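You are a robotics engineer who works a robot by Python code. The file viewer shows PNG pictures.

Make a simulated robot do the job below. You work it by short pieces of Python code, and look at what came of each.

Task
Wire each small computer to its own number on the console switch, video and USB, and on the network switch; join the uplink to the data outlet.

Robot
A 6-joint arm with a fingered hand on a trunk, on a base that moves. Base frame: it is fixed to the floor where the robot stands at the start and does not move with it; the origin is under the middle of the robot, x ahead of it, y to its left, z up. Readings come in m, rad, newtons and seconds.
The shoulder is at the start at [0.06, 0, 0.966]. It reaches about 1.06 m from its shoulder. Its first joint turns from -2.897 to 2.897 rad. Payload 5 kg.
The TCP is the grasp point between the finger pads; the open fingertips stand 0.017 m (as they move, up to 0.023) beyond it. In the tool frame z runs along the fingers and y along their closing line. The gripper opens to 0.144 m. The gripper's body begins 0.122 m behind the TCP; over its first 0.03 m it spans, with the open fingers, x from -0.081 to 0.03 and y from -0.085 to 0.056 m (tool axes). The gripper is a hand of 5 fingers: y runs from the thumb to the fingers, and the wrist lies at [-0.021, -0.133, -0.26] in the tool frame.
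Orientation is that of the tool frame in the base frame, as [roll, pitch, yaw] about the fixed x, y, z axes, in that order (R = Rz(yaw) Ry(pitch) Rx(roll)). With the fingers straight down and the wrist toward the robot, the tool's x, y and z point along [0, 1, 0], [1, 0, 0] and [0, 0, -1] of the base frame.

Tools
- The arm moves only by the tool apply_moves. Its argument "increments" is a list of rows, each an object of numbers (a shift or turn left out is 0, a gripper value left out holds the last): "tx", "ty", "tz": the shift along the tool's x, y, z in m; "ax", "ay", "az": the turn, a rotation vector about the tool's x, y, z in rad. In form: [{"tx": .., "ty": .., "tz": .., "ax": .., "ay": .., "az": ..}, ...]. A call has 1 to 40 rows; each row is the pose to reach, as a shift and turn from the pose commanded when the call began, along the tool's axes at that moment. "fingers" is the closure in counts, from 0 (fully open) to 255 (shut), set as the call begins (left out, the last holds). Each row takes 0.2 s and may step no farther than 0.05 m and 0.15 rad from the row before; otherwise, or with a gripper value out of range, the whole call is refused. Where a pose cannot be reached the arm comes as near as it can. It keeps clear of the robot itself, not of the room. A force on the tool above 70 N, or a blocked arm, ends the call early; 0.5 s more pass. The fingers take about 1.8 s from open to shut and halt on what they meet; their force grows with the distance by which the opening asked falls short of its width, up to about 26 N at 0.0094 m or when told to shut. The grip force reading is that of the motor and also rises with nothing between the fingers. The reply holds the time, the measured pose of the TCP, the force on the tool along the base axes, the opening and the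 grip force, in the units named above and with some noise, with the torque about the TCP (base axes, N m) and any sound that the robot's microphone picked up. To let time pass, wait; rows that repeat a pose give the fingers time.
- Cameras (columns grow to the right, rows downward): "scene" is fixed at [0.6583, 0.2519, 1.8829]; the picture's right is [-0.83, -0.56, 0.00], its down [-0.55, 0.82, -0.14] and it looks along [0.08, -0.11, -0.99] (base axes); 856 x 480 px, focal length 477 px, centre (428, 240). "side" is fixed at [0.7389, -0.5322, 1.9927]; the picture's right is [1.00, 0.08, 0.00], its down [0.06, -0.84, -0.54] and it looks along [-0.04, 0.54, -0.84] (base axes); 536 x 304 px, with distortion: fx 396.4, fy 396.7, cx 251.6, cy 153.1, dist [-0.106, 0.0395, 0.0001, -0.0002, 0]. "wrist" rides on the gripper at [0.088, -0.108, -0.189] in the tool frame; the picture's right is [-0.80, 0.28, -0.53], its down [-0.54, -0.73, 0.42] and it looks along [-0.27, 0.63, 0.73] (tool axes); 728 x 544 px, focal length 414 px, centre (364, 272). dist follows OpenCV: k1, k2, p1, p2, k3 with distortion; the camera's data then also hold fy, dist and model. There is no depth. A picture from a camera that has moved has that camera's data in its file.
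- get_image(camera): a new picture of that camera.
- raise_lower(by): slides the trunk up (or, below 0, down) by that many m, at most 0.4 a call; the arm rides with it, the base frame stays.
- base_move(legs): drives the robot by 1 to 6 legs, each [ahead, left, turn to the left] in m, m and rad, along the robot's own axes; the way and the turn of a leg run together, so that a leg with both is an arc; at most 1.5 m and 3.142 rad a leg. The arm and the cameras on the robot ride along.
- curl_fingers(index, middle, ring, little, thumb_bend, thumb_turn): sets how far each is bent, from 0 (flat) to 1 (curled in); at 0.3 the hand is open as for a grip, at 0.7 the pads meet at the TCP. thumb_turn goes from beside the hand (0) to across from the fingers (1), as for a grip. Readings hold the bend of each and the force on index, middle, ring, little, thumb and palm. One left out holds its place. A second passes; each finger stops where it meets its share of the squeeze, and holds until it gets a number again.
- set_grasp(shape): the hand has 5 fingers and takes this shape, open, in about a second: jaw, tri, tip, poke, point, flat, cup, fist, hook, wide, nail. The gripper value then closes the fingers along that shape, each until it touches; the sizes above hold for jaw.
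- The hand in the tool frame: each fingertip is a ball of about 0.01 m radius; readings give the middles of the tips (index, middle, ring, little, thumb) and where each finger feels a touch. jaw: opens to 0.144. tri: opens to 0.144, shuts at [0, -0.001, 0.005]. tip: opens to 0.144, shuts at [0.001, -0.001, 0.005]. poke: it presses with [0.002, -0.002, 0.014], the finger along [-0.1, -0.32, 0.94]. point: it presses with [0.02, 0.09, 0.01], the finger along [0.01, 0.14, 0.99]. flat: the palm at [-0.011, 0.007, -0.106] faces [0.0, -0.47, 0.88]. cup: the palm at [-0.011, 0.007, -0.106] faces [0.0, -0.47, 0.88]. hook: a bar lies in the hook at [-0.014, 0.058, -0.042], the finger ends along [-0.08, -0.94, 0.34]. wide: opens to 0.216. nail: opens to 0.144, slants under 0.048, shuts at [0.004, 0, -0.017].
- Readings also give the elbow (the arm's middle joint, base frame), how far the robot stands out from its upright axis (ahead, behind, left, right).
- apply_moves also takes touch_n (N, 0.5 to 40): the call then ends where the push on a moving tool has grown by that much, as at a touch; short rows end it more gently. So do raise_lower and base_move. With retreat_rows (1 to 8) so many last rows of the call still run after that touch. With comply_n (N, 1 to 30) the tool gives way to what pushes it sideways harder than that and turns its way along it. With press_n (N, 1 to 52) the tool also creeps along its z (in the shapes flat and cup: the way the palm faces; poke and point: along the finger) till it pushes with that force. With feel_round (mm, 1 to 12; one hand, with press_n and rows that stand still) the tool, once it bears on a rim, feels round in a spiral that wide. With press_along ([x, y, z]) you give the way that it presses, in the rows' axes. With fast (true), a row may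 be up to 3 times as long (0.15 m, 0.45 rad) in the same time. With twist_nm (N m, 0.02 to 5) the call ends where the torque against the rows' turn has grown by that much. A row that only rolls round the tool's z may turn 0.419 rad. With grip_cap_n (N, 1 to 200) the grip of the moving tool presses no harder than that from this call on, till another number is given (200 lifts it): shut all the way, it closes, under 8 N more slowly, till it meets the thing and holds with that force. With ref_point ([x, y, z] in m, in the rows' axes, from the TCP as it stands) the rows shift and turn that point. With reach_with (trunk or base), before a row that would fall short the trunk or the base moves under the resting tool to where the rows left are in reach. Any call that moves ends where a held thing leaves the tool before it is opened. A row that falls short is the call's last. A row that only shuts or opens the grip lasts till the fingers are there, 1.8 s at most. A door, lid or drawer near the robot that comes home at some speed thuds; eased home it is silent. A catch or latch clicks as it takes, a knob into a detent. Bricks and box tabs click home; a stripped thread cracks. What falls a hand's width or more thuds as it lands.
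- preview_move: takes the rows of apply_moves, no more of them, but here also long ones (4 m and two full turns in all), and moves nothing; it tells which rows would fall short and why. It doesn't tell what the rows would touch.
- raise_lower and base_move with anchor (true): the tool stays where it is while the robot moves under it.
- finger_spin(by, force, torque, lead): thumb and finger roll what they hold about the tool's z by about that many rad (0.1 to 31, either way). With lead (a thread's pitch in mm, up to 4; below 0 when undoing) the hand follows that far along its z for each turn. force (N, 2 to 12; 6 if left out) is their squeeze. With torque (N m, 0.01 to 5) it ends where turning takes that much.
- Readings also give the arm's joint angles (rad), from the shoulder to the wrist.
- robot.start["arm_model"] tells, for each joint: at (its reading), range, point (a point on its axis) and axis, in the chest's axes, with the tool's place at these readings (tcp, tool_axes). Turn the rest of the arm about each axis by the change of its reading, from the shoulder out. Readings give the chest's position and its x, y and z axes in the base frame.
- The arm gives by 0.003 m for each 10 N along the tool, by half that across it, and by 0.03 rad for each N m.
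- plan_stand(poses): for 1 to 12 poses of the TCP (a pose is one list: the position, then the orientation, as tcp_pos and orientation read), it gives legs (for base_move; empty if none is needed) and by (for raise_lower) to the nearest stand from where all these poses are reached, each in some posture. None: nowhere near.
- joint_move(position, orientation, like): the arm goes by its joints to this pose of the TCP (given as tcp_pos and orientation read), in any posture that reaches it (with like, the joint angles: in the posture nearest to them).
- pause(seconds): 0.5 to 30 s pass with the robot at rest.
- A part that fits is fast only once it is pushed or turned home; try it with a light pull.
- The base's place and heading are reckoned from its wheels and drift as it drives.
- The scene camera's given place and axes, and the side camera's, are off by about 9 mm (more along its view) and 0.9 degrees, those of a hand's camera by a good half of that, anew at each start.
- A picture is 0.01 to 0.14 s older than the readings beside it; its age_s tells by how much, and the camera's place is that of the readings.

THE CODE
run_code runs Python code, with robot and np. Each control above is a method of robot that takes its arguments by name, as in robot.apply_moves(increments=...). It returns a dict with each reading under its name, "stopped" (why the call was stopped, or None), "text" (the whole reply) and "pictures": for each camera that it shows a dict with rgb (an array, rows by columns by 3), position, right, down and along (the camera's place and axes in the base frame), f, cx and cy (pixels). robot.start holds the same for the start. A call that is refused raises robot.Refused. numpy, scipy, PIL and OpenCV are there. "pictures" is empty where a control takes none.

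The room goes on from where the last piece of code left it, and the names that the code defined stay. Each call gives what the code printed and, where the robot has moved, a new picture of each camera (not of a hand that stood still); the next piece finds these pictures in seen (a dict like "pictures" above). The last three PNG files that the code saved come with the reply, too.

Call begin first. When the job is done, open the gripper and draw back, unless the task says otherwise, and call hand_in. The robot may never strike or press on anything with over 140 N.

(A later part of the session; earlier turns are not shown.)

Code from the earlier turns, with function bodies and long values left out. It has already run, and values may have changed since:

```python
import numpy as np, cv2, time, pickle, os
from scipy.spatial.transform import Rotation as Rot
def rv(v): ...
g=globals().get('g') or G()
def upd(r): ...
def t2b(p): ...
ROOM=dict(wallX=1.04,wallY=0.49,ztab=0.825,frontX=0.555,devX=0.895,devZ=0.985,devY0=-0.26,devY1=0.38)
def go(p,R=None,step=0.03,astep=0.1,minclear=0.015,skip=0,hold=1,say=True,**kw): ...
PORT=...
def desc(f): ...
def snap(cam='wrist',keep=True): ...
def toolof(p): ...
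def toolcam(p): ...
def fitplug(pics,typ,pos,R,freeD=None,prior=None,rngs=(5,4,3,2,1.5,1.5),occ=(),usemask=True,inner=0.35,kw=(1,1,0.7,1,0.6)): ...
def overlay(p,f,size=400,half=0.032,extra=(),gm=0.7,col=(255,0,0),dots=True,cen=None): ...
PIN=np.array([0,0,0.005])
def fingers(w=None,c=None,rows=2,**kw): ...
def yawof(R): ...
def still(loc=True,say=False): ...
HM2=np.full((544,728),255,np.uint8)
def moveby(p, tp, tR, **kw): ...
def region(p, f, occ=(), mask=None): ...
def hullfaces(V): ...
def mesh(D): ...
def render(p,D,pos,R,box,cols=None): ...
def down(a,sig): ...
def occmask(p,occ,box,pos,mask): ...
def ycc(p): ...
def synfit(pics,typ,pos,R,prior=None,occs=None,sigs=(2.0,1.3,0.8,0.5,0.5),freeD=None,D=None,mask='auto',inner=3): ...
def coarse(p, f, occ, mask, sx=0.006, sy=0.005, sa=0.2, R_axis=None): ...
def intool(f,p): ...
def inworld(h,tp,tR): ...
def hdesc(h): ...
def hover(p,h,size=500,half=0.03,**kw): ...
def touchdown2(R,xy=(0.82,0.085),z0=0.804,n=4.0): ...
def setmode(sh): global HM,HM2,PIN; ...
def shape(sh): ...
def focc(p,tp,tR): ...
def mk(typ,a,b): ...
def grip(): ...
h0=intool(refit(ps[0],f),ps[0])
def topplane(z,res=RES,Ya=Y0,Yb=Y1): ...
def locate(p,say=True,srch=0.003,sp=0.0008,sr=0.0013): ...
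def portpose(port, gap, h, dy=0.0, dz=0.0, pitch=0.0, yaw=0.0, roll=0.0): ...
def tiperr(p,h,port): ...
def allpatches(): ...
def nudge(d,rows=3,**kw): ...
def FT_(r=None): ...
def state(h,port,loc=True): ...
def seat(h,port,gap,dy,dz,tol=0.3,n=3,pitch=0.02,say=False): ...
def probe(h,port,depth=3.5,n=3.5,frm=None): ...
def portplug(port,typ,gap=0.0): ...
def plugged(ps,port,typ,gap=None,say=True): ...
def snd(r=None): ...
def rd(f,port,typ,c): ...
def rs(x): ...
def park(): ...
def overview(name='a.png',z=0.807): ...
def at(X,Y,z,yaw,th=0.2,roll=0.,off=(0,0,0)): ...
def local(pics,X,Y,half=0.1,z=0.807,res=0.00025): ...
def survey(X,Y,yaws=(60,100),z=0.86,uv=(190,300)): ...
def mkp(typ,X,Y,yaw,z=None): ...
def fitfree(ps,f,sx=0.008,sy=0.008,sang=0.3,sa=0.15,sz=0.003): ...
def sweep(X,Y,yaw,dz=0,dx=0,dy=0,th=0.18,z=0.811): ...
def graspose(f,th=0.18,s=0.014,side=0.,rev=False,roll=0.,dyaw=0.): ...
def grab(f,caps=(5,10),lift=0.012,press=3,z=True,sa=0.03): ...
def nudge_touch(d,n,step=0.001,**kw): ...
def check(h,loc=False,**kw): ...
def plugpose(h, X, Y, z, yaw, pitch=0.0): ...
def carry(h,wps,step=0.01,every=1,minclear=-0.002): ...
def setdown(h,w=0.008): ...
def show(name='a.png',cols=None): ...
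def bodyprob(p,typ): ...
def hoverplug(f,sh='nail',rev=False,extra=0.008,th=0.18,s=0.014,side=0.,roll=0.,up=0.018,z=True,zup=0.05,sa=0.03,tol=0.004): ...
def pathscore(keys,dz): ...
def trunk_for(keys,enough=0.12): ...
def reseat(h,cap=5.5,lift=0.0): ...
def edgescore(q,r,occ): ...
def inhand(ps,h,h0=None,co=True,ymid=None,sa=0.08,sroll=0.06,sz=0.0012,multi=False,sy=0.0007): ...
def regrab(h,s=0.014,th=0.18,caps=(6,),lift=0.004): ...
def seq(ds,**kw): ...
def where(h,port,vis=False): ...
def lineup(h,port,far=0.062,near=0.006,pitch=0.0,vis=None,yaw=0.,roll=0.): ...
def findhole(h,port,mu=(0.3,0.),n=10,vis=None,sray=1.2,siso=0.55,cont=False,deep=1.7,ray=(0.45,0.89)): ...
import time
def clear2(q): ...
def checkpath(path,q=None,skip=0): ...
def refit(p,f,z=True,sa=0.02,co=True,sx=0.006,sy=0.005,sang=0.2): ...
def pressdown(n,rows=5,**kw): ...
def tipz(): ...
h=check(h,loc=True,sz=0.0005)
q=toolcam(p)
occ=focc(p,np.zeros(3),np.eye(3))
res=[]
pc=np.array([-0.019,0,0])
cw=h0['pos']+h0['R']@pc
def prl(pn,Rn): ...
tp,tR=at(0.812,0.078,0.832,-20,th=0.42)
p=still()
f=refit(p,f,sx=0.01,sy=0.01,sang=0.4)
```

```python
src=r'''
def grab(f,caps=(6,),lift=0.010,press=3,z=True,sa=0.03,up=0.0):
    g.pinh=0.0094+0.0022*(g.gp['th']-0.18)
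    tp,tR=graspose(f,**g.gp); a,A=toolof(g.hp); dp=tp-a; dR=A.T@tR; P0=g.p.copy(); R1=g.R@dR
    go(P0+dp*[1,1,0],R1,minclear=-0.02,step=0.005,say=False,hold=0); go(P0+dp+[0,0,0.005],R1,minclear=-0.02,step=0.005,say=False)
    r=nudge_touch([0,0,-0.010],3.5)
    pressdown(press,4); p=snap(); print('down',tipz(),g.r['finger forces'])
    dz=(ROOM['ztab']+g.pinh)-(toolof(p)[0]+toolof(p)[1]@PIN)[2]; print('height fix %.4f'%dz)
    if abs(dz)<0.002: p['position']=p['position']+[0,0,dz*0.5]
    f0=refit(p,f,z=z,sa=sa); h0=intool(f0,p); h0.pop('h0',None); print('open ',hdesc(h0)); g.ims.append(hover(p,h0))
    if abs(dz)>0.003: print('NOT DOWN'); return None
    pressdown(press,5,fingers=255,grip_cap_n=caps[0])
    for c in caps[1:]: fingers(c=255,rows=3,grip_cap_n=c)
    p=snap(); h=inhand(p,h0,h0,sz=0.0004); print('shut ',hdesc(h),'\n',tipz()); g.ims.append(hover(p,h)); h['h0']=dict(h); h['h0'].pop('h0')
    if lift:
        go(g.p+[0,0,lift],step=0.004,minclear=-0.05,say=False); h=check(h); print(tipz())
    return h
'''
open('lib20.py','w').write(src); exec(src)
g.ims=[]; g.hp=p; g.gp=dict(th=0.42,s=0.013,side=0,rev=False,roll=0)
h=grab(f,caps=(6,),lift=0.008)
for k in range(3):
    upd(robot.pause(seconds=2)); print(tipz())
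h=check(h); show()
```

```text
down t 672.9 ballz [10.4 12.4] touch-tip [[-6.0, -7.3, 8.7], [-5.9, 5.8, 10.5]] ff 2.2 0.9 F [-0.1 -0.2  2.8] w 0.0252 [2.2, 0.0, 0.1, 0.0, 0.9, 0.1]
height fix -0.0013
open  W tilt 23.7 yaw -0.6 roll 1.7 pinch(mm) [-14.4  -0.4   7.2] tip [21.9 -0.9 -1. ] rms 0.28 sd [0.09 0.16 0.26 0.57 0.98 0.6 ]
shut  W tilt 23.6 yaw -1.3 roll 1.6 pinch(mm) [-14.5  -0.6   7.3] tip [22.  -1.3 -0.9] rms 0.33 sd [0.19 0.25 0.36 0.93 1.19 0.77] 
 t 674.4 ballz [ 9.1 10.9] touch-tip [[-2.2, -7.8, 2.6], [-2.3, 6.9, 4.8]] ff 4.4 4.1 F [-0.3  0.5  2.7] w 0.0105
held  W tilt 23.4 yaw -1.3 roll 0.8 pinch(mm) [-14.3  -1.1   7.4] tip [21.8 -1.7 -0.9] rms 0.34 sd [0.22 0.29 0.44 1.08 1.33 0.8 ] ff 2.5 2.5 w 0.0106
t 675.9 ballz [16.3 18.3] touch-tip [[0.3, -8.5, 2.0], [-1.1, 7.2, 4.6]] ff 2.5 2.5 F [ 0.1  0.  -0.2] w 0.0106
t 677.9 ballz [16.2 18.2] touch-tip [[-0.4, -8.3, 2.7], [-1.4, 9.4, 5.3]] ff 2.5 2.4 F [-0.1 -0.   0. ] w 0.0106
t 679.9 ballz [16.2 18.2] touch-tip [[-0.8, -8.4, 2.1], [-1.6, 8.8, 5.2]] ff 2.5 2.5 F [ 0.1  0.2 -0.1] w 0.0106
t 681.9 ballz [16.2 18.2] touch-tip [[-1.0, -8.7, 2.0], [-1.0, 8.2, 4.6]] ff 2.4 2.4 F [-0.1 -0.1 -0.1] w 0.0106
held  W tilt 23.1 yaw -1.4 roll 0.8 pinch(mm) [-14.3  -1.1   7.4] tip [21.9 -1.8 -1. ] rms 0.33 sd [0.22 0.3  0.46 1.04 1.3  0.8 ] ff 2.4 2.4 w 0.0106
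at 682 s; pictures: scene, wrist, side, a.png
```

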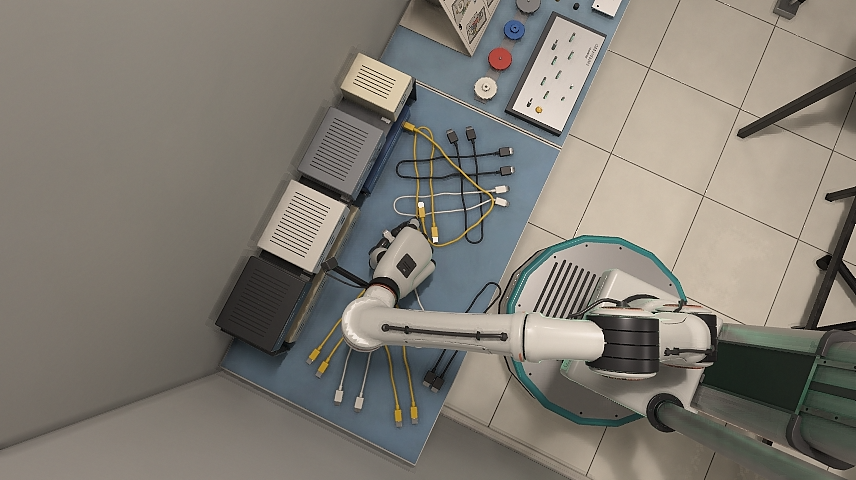

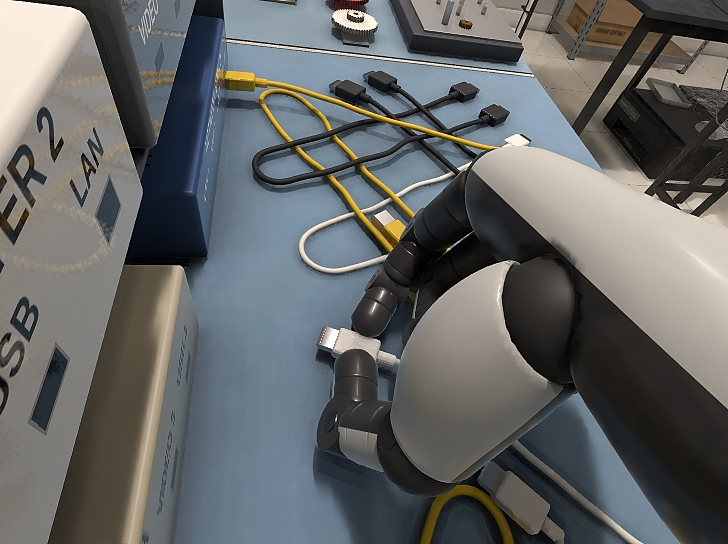

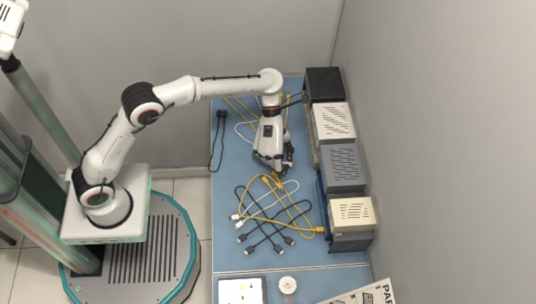

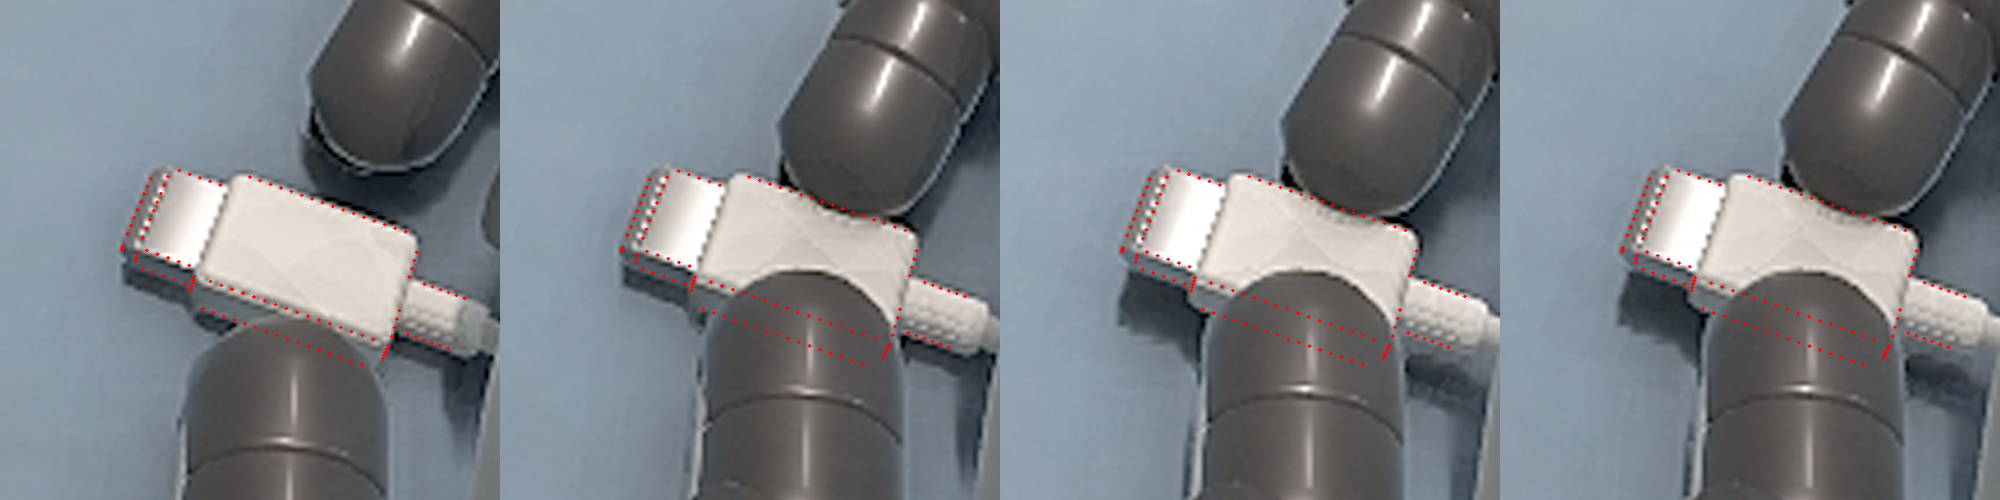

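```python
g.ims=[]
go(*portpose('U3',0.055,h),step=0.004,astep=0.03,minclear=-0.005,say=False); h=check(h,loc=True); print(tipz())
p=g.lastp; print('far',*[x.round(1) for x in tiperr(p,h,'U3')],p.get('loc'))
moveby(p,*portpose('U3',0.007,h),step=0.005,astep=0.03,minclear=-0.005,say=False); h=check(h,loc=True); print(tipz())
p=g.lastp; print('near',*[x.round(1) for x in tiperr(p,h,'U3')],p.get('loc'))
show()
```

```text
held  W tilt 20.5 yaw 3.1 roll 2.0 pinch(mm) [-14.4  -1.5   8.9] tip [22.3 -0.5 -0.4] rms 0.45 sd [0.26 0.39 0.6  1.33 1.55 0.97] ff 1.7 2.0 w 0.0099
t 686.2 ballz [24.5 26.3] touch-tip [[-4.0, -8.9, 7.3], [-4.7, 7.8, 10.9]] ff 1.7 2.0 F [-0.3  0.3 -0.4] w 0.0099
far [-54.6  -1.8  -0.1] [-4.2 -2.6  1.2] (15, 1.04, array([ 0.1, -0.7,  0.4, -0.3, -0. , -0.5]))
held  W tilt 20.0 yaw 1.7 roll 2.8 pinch(mm) [-14.2  -1.4   8.5] tip [22.4 -1.1 -1.1] rms 0.49 sd [0.28 0.38 0.59 1.39 1.57 1.  ] ff 2.1 2.4 w 0.0084
t 689.0 ballz [26.6 28.1] touch-tip [[-4.0, -7.9, 6.1], [-4.9, 7.6, 10.1]] ff 2.1 2.4 F [-0.1  0.1  0.1] w 0.0084
near [-7.8  0.6  1.1] [ 1.7 -0.7  0.9] (20, 0.72, array([-0.5, -0.3, -0.1,  1.5, -1.5, -1. ]))
at 689 s; pictures: scene, wrist, side, a.png
```

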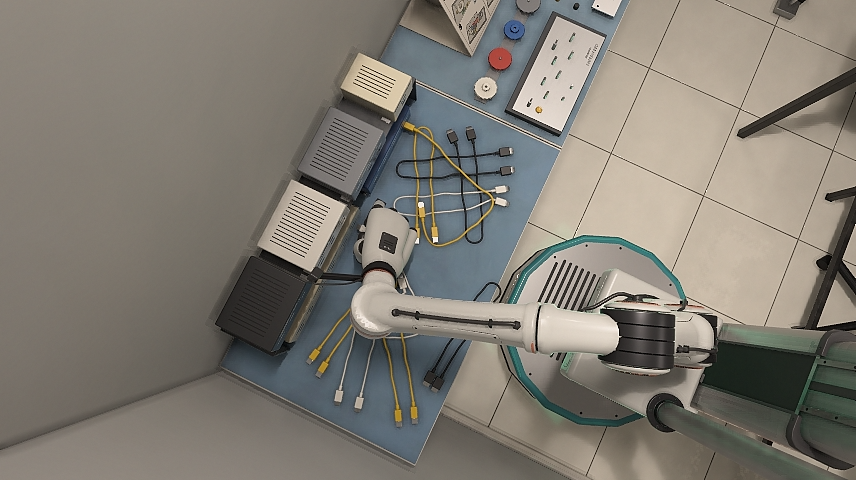

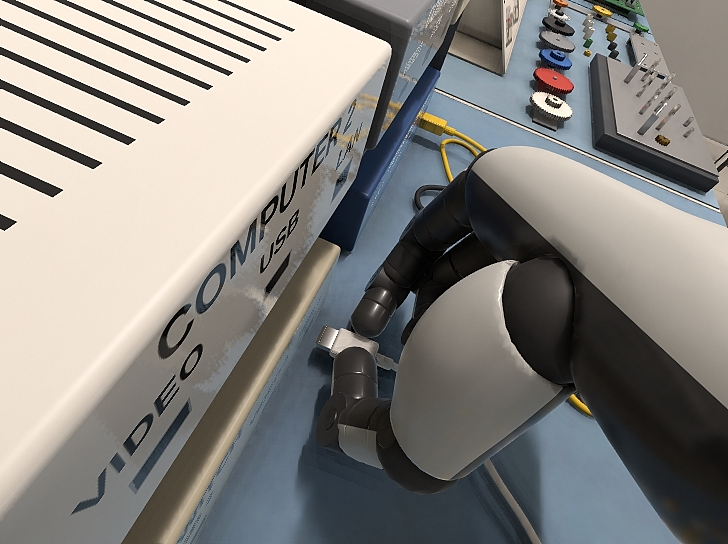

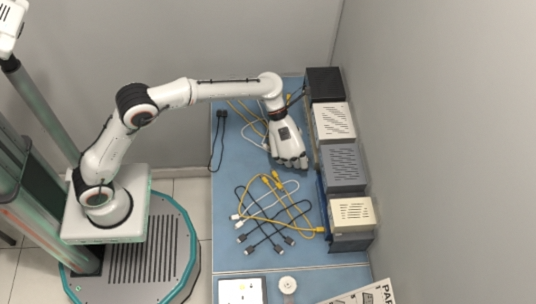

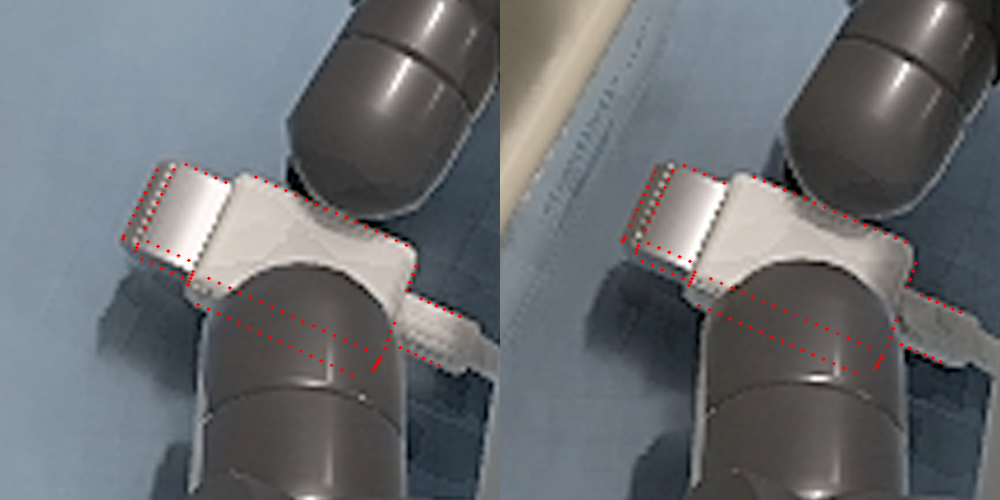

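```python
g.ims=[]
T=[];TP=[]
for k in range(6):
    upd(robot.pause(seconds=0.5)); t=g.r['touch']; T.append([t[0],t[4]]); TP.append([g.r['fingertips'][0],g.r['fingertips'][4]])
T=np.array(T)*1000; TP=np.array(TP)*1000; print(T.mean(0).round(1),T.std(0).round(1),TP.mean(0).round(1),TP.std(0).round(1),g.r['width'])
print('h0 tips',g.pics[-5]['tips'][[0,4]], 'plug centre at pinch', (h['h0']['pos']+h['h0']['R']@[-0.0145,0,0])*1000)
p=snap(); locate(p)
for sy,sz,ym in ((0.0007,0.0012,None),(0.0002,0.003,None),(0.0002,0.003,T.mean((0,1))[1]/1000)):
    h2=inhand(p,h,sy=sy,sz=sz,ymid=ym); print(hdesc(h2),round(h2['edge'],1),*[x.round(1) for x in tiperr(p,h2,'U3')]); g.ims.append(hover(p,h2))
y,z=PORT['U3']
g.ims.append(overlay(p,inworld(h2,*toolof(p)),500,0.02,extra=[t2b((0.9,y+a*0.006,z+b*0.0024)) for a in (-1,1) for b in (-1,1)],cen=t2b((0.897,y,z))))
show()
```

```text
[[ 1.3  7.3 -9.2]
 [-1.  -9.2 -7.1]] [[0.2 0.4 0.5]
 [0.4 0.3 0.4]] [[  4.   14.4 -14.8]
 [  4.2 -17.  -17.6]] [[0. 0. 0.]
 [0. 0. 0.]] 0.0084
h0 tips [[ 0.0051  0.014  -0.0155]
 [ 0.0037 -0.0179 -0.0181]] plug centre at pinch [  0.4205  -0.8259 -10.3536]
locate (20, 0.76, array([-0.5, -0.4, -0. ,  1.6, -1.5, -1.1]))
W tilt 27.1 yaw 5.5 roll 2.8 pinch(mm) [-16.1  -1.4   8.4] tip [22.   0.5  1.9] rms 0.50 sd [0.28 0.38 0.56 1.36 1.22 0.85] 42.8 [-7.  -1.1 -1.9] [-2.4  6.2  0.3]
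W tilt 27.6 yaw 5.8 roll 1.6 pinch(mm) [-16.3  -0.5  10.3] tip [21.   1.8  3.9] rms 0.51 sd [0.25 0.34 0.51 1.3  1.22 0.84] 45.2 [-7.1 -2.4 -4. ] [-2.8  6.7 -1. ]
W tilt 27.6 yaw 5.7 roll 0.9 pinch(mm) [-16.3  -1.    9.7] tip [21.3  1.4  3.3] rms 0.50 sd [0.25 0.34 0.49 1.42 1.19 0.8 ] 43.2 [-7.  -2.  -3.4] [-2.7  6.7 -1.7]
at 692 s; pictures: scene, wrist, side, a.png
```

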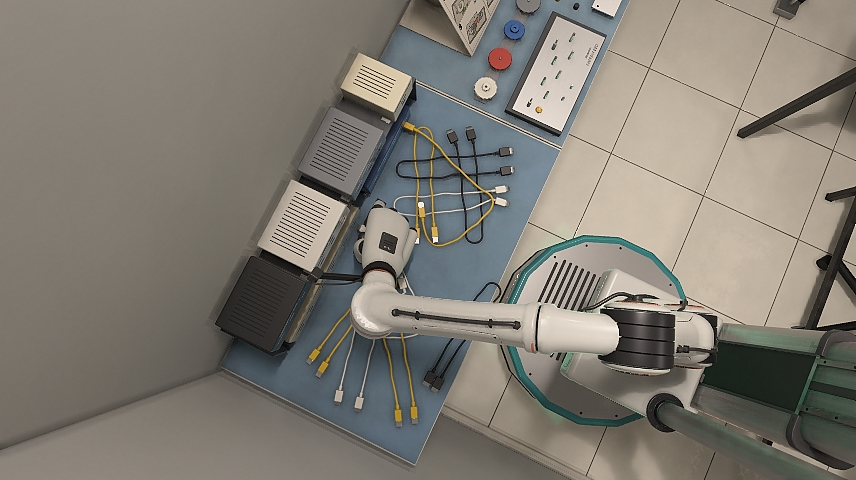

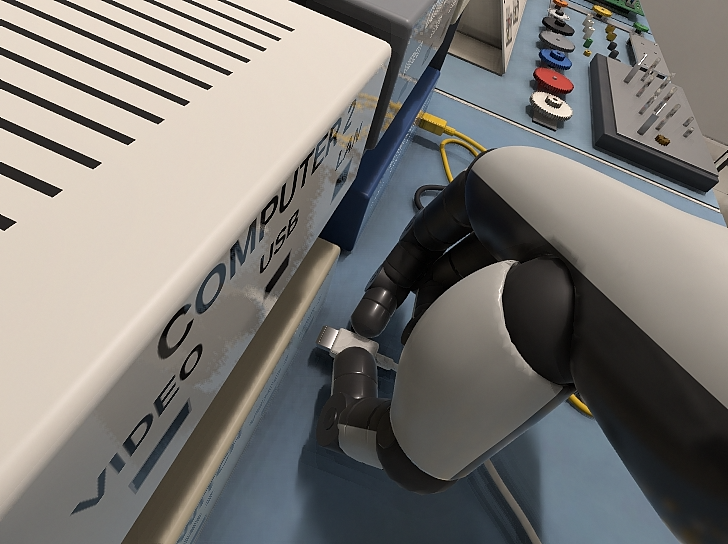

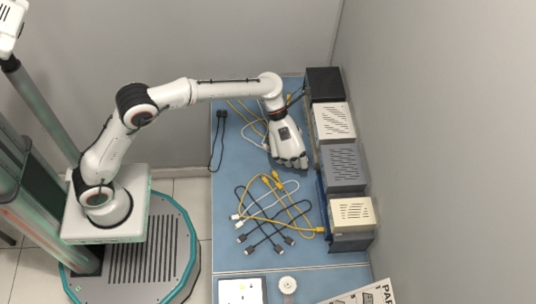

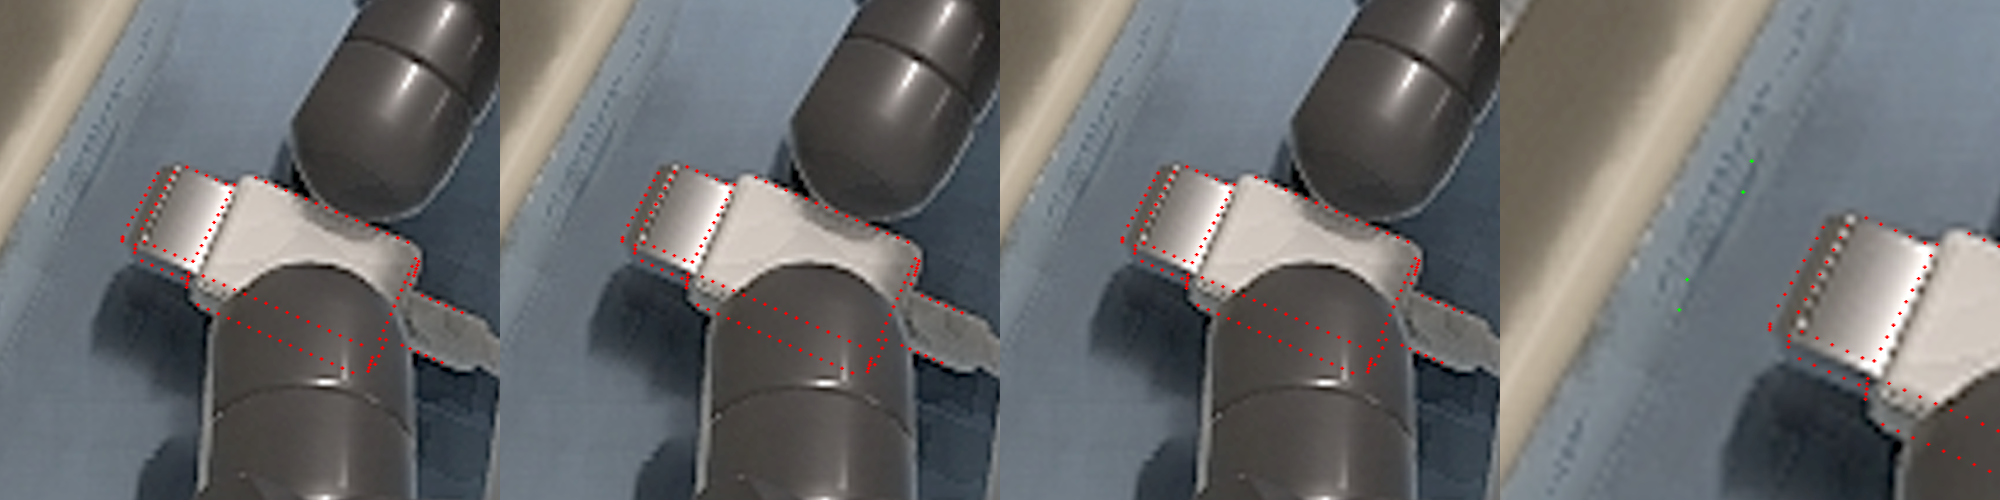

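```python
q=toolcam(p); occ=focc(p,np.zeros(3),np.eye(3)); h00=h['h0']; ym=-0.0007
out=[]; t0=time.time()
base=h
for tilt in (-9,-6,-3,0,3,6,9):
    pc=base['R'].T@(PIN-base['pos']); pc[1]=0; pc[2]=0; cw=base['pos']+base['R']@pc
    v=cw-q['position']; v/=np.linalg.norm(v); ax=np.cross(v,base['R'][:,0]); ax/=np.linalg.norm(ax)
    R1=rv(-ax*np.radians(tilt))@base['R']; cw=cw+v*(ym-cw[1])/v[1]; pos1=cw-R1@pc
    def pr(pn,Rn,R1=R1):
        w=Rot.from_matrix(Rn@R1.T).as_rotvec(); w0=Rot.from_matrix(h00['R'].T@Rn).as_rotvec()
        return np.r_[((pn+Rn@pc)[1]-ym)/0.0002,w@ax/0.002,w0[0]/0.04]
    r=synfit([q],'W',pos1,R1,prior=pr,occs=[occ],sigs=(1.0,0.6,0.5,0.5)); r['edge']=edgescore(q,r,occ)
    r2=fitplug([q],'W',r['pos'],r['R'],prior=pr,occ=occ,usemask=HM2,rngs=(2,1.5,1.5)); r2['edge']=edgescore(q,r2,occ)
    out.append((r,r2)); print(tilt,hdesc(r)[:80],'rms %.3f'%r['rms'],round(r['edge'],1),'|',round(r2['edge'],1),round(r2['score'],1),*[x.round(1) for x in tiperr(p,r,'U3')])
print(time.time()-t0)
g.ims=[hover(p,out[3][0],dots=False,half=0.022)]+[hover(p,o[0],half=0.022) for o in out]; show()
```

```text
-9 W tilt 12.2 yaw -2.8 roll 0.0 pinch(mm) [-12.8  -0.8  10.4] tip [22.4 -1.9 -2.2] rms 0.506 40.7 | 42.4 34.8 [-8.2  1.4  2. ] [ 6.4 -8.3 -2.3]
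-6 W tilt 14.9 yaw -1.4 roll 0.1 pinch(mm) [-13.3  -0.8  10.4] tip [22.3 -1.3 -1.3] rms 0.493 40.9 | 45.5 35.5 [-7.9  0.8  1.1] [ 4.9 -5.7 -2. ]
-3 W tilt 17.4 yaw 0.2 roll 0.3 pinch(mm) [-13.8  -0.7  10.4] tip [22.  -0.6 -0.2]  rms 0.487 42.6 | 46.9 37.2 [-7.8  0.1  0.1] [ 3.2 -3.2 -1.6]
0 W tilt 20.0 yaw 1.7 roll 0.6 pinch(mm) [-14.3  -0.6  10.4] tip [21.7 -0.   0.8]  rms 0.479 40.1 | 43.0 35.9 [-7.7 -0.5 -1. ] [ 1.7 -0.7 -1.3]
3 W tilt 22.7 yaw 3.0 roll 0.3 pinch(mm) [-14.8  -0.7  10.4] tip [21.3  0.5  1.8]  rms 0.471 40.1 | 40.6 33.6 [-7.7 -1.1 -2. ] [ 0.2  2.  -1.7]
6 W tilt 25.3 yaw 4.5 roll 0.4 pinch(mm) [-15.3  -0.7  10.3] tip [20.9  1.1  2.8]  rms 0.474 50.1 | 54.1 46.4 [-7.6 -1.7 -3. ] [-1.4  4.5 -1.8]
9 W tilt 28.1 yaw 5.8 roll -0.0 pinch(mm) [-15.8  -0.9  10.3] tip [20.4  1.6  3.8] rms 0.481 48.9 | 51.5 43.8 [-7.7 -2.3 -4.2] [-2.8  7.2 -2.7]
17.224272966384888
at 692 s; pictures: a.png
```

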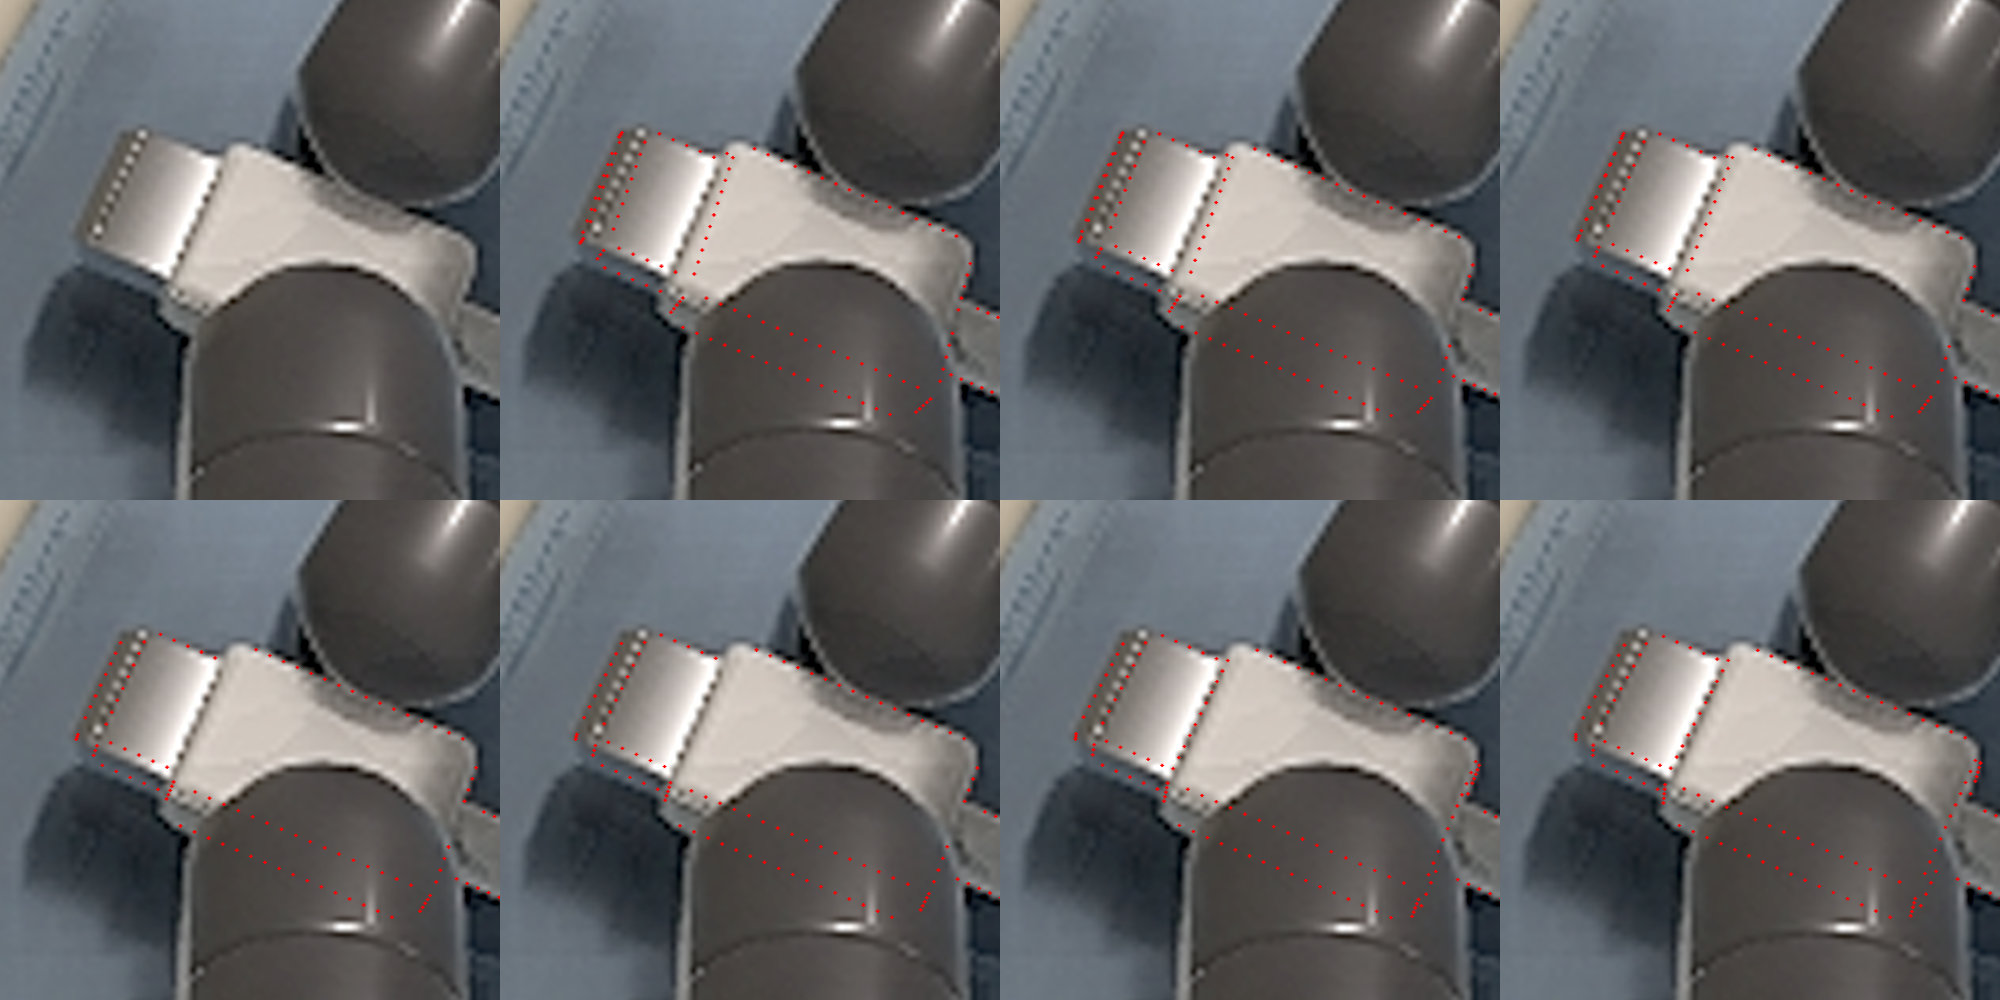

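```python
src=r'''
def tiltfit(p,base,h00,tilt,ym,sigs=(1.0,0.6,0.5,0.5),st=0.002):
    q=toolcam(p); occ=focc(p,np.zeros(3),np.eye(3))
    pc=base['R'].T@(PIN-base['pos']); pc[1]=0; pc[2]=0; cw=base['pos']+base['R']@pc
    v=cw-q['position']; v/=np.linalg.norm(v); ax=np.cross(v,base['R'][:,0]); ax/=np.linalg.norm(ax)
    R1=rv(-ax*np.radians(tilt))@base['R']; cw=cw+v*(ym-cw[1])/v[1]; pos1=cw-R1@pc
    def pr(pn,Rn):
        w=Rot.from_matrix(Rn@R1.T).as_rotvec(); w0=Rot.from_matrix(h00['R'].T@Rn).as_rotvec()
        return np.r_[((pn+Rn@pc)[1]-ym)/0.0002,w@ax/st,w0[0]/0.04]
    r=synfit([q],base['typ'],pos1,R1,prior=pr,occs=[occ],sigs=sigs); r['edge']=edgescore(q,r,occ); r['h0']=h00; return r
'''
open('lib20.py','a').write(src); exec(src)
g.ims=[]
h=tiltfit(p,base,h00,4,ym); print(hdesc(h))
moveby(p,*portpose('U3',0.004,h),step=0.002,astep=0.02,minclear=-0.01,say=False)
for it in range(3):
    p=still(); h=tiltfit(p,h,h00,0,ym,sigs=(0.6,0.5)); e,a=tiperr(p,h,'U3'); print(e.round(1),a.round(1),hdesc(h)[:90],tipz())
    if abs(e[1])<0.25 and abs(e[2])<0.6: break
    seq([(min(0.8,-2-e[0]),-e[1],-e[2])]*3)
g.ims.append(hover(p,h))
for k in range(5):
    seq([(0.7,0,0),(1.4,0,0),(1.4,0,0),(1.4,0,0)]); F=FT_(); p=snap(); locate(p,say=False); h=tiltfit(p,h,h00,0,ym,sigs=(0.6,0.5)); e,a=tiperr(p,h,'U3'); print(e.round(1),a.round(1),hdesc(h)[:90],tipz()); g.ims.append(hover(p,h))
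    if F[0]<-1.2 or e[0]>1.5: break
show()
```

```text
W tilt 23.6 yaw 3.5 roll 0.4 pinch(mm) [-14.9  -0.7  10.3] tip [21.2  0.7  2.1] rms 0.47 sd [0.16 0.2  0.32 1.37 0.19 0.3 ]
[-3.9 -0.1 -1.2] [-0.1  0.3  0.7] W tilt 23.7 yaw 3.2 roll 1.2 pinch(mm) [-15.1  -0.5  10.8] tip [21.2  0.6  2.6] rms 0.55 s t 693.7 ballz [27.  28.6] touch-tip [[-6.2, -6.9, 7.7], [-5.7, 7.9, 8.8]] ff 2.9 3.1 F [-0.2 -0.  -0.1] w 0.0092
[-3.   0.8 -0.5] [0.  0.4 0.2] W tilt 23.8 yaw 3.1 roll 0.6 pinch(mm) [-15.2  -0.6  10.9] tip [21.1  0.6  2.8] rms 0.53 s t 694.9 ballz [29.  30.6] touch-tip [[-5.5, -7.7, 6.8], [-6.0, 8.7, 9.5]] ff 2.8 3.1 F [-0.1  0.1 -0. ] w 0.0092
[-2.3 -0.7  0.2] [0.  0.4 0.1] W tilt 23.8 yaw 3.1 roll 0.5 pinch(mm) [-15.1  -0.6  11.1] tip [21.   0.6  2.9] rms 0.50 s t 696.1 ballz [28.8 30.4] touch-tip [[-5.9, -7.6, 7.9], [-5.4, 7.8, 10.1]] ff 2.9 3.2 F [ 0.1 -0.1 -0.2] w 0.0092
[-0.4 -0.  -0.1] [ 0.1  0.5 -0.6] W tilt 23.8 yaw 3.0 roll -0.1 pinch(mm) [-15.   -0.7  11.2] tip [20.8  0.6  3. ] rms 0.52  t 697.7 ballz [28.3 29.9] touch-tip [[-6.1, -7.6, 7.3], [-5.6, 8.2, 10.6]] ff 2.8 3.2 F [-0.3 -0.1 -0. ] w 0.0092
[-0.1 -0.4 -0.6] [-0.8 -0.1 -1. ] W tilt 23.3 yaw 3.9 roll -0.6 pinch(mm) [-14.2  -0.8  11.9] tip [19.9  0.9  3.1] rms 0.49  t 698.6 ballz [28.1 29.9] touch-tip [[-4.2, -8.1, 5.5], [-5.6, 8.3, 11.4]] ff 2.1 2.3 F [-1.5  0.7  0.2] w 0.0083
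at 699 s; pictures: scene, wrist, side, a.png
```

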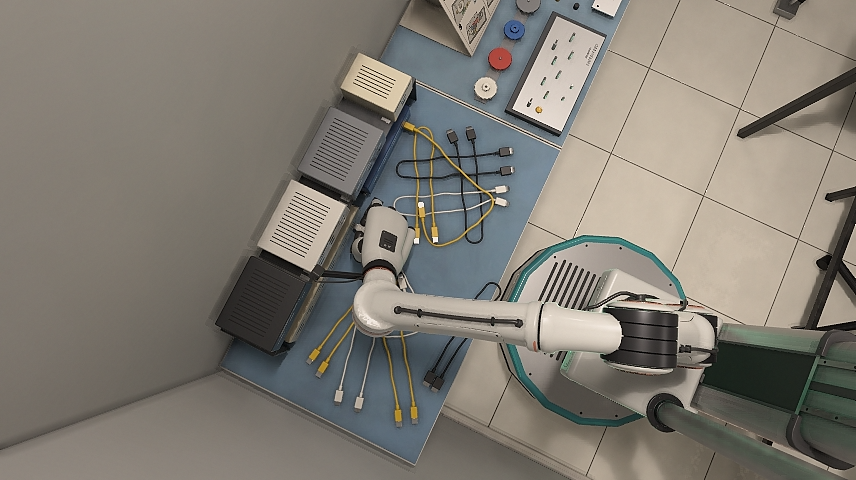

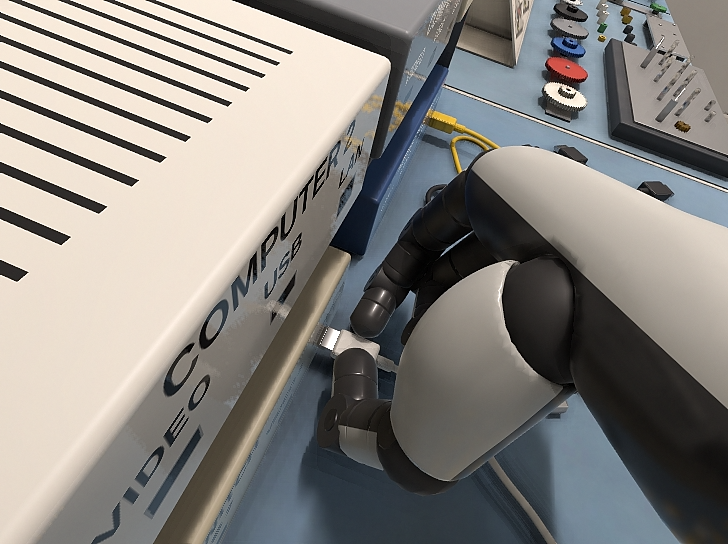

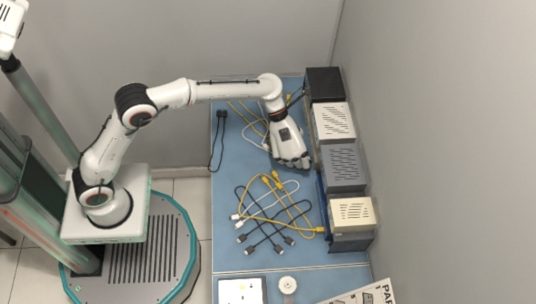

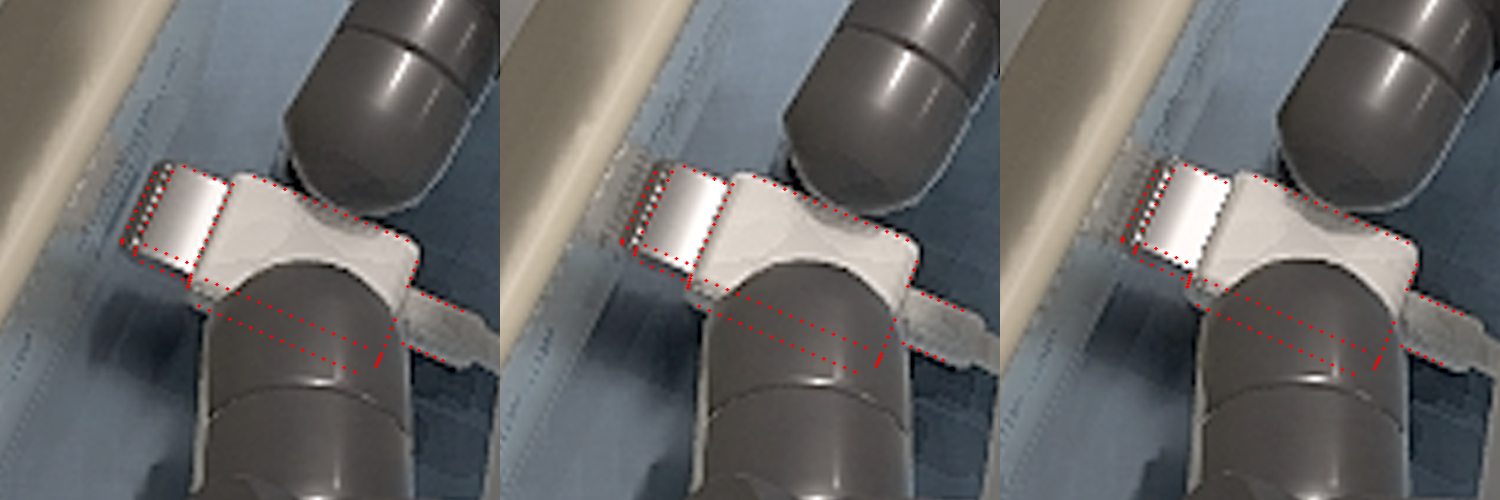

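```python
g.ims=[]
seq([(-1.5,0,0),(-2.5,0.6,0.7),(-2.5,1.3,1.5),(-2,1.3,1.5),(-2,1.3,1.5)])
p=snap(); locate(p,say=False); h=tiltfit(p,h,h00,0,ym,sigs=(0.6,0.5)); e,a=tiperr(p,h,'U3'); print(e.round(1),a.round(1),hdesc(h)[:90],tipz()); g.ims.append(hover(p,h))
dy,dz=0.9-e[1],0.8-e[2]
for k in range(5):
    if g.r['finger forces'][0]<0.5: break
    seq([(0.7,dy,dz),(1.3,dy,dz),(1.3,dy,dz),(1.3,dy,dz)]); dy=dz=0; F=FT_(); p=snap(); locate(p,say=False); h=tiltfit(p,h,h00,0,ym,sigs=(0.6,0.5)); e,a=tiperr(p,h,'U3'); print(e.round(1),a.round(1),hdesc(h)[:90],tipz()); g.ims.append(hover(p,h))
    if F[0]<-1.2 or e[0]>2.5: break
show()
```

```text
[-2.4  1.8  1.2] [-0.   0.4 -0.8] W tilt 23.8 yaw 3.1 roll -0.3 pinch(mm) [-14.3  -0.7  11.9] tip [19.9  0.6  3.3] rms 0.51  t 699.7 ballz [30.5 32.3] touch-tip [[-4.4, -7.5, 6.3], [-5.6, 8.2, 11.4]] ff 2.0 2.1 F [ 1.2  0.6 -0.3] w 0.0081
[-1.5  0.1  0.9] [ 0.   0.4 -1.1] W tilt 23.8 yaw 3.0 roll -0.6 pinch(mm) [-14.2  -0.8  12. ] tip [19.8  0.6  3.4] rms 0.50  t 700.6 ballz [30.1 31.9] touch-tip [[-3.2, -8.1, 5.9], [-5.0, 8.8, 11.0]] ff 1.8 2.1 F [-0.2  0.3  0.1] w 0.0081
[-0.3  0.5  0.5] [ 0.1  0.4 -0.8] W tilt 23.8 yaw 3.0 roll -0.3 pinch(mm) [-14.2  -0.7  12. ] tip [19.8  0.6  3.4] rms 0.50  t 701.5 ballz [30.6 32.4] touch-tip [[-4.6, -8.2, 6.3], [-5.8, 8.1, 11.2]] ff 2.0 2.1 F [-0.   0.1 -0.1] w 0.0081
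[ 0.5 -0.   0.4] [-1.2 -0.3 -0.5] W tilt 23.1 yaw 4.3 roll -0.0 pinch(mm) [-13.3  -0.7  12.5] tip [19.   1.   3.3] rms 0.61  t 702.4 ballz [30.9 32.7] touch-tip [[-4.6, -8.3, 6.4], [-5.9, 7.8, 11.1]] ff 2.1 2.4 F [-0.9  0.5 -0.3] w 0.0081
[ 2.4 -1.3  0.3] [-3.6 -1.5  1.1] W tilt 21.9 yaw 6.7 roll 1.5 pinch(mm) [-12.9  -0.3  13. ] tip [18.8  1.9  3.3] rms 0.72 s t 703.3 ballz [29.8 31.9] touch-tip [[-6.0, -6.8, 8.0], [-5.2, 9.4, 10.9]] ff 2.3 2.5 F [-0.4 -0.1  0.2] w 0.008
[ 3.7 -1.  -0.1] [-2.6 -1.1  1.2] W tilt 22.4 yaw 5.7 roll 1.7 pinch(mm) [-13.1  -0.4  13.1] tip [18.8  1.5  3.6] rms 0.55 s t 704.4 ballz [29.2 31.2] touch-tip [[-6.1, -6.5, 9.7], [-5.0, 7.6, 10.8]] ff 2.5 2.6 F [-0.9  0.5 -0.5] w 0.0073
at 704 s; pictures: scene, wrist, side, a.png
```

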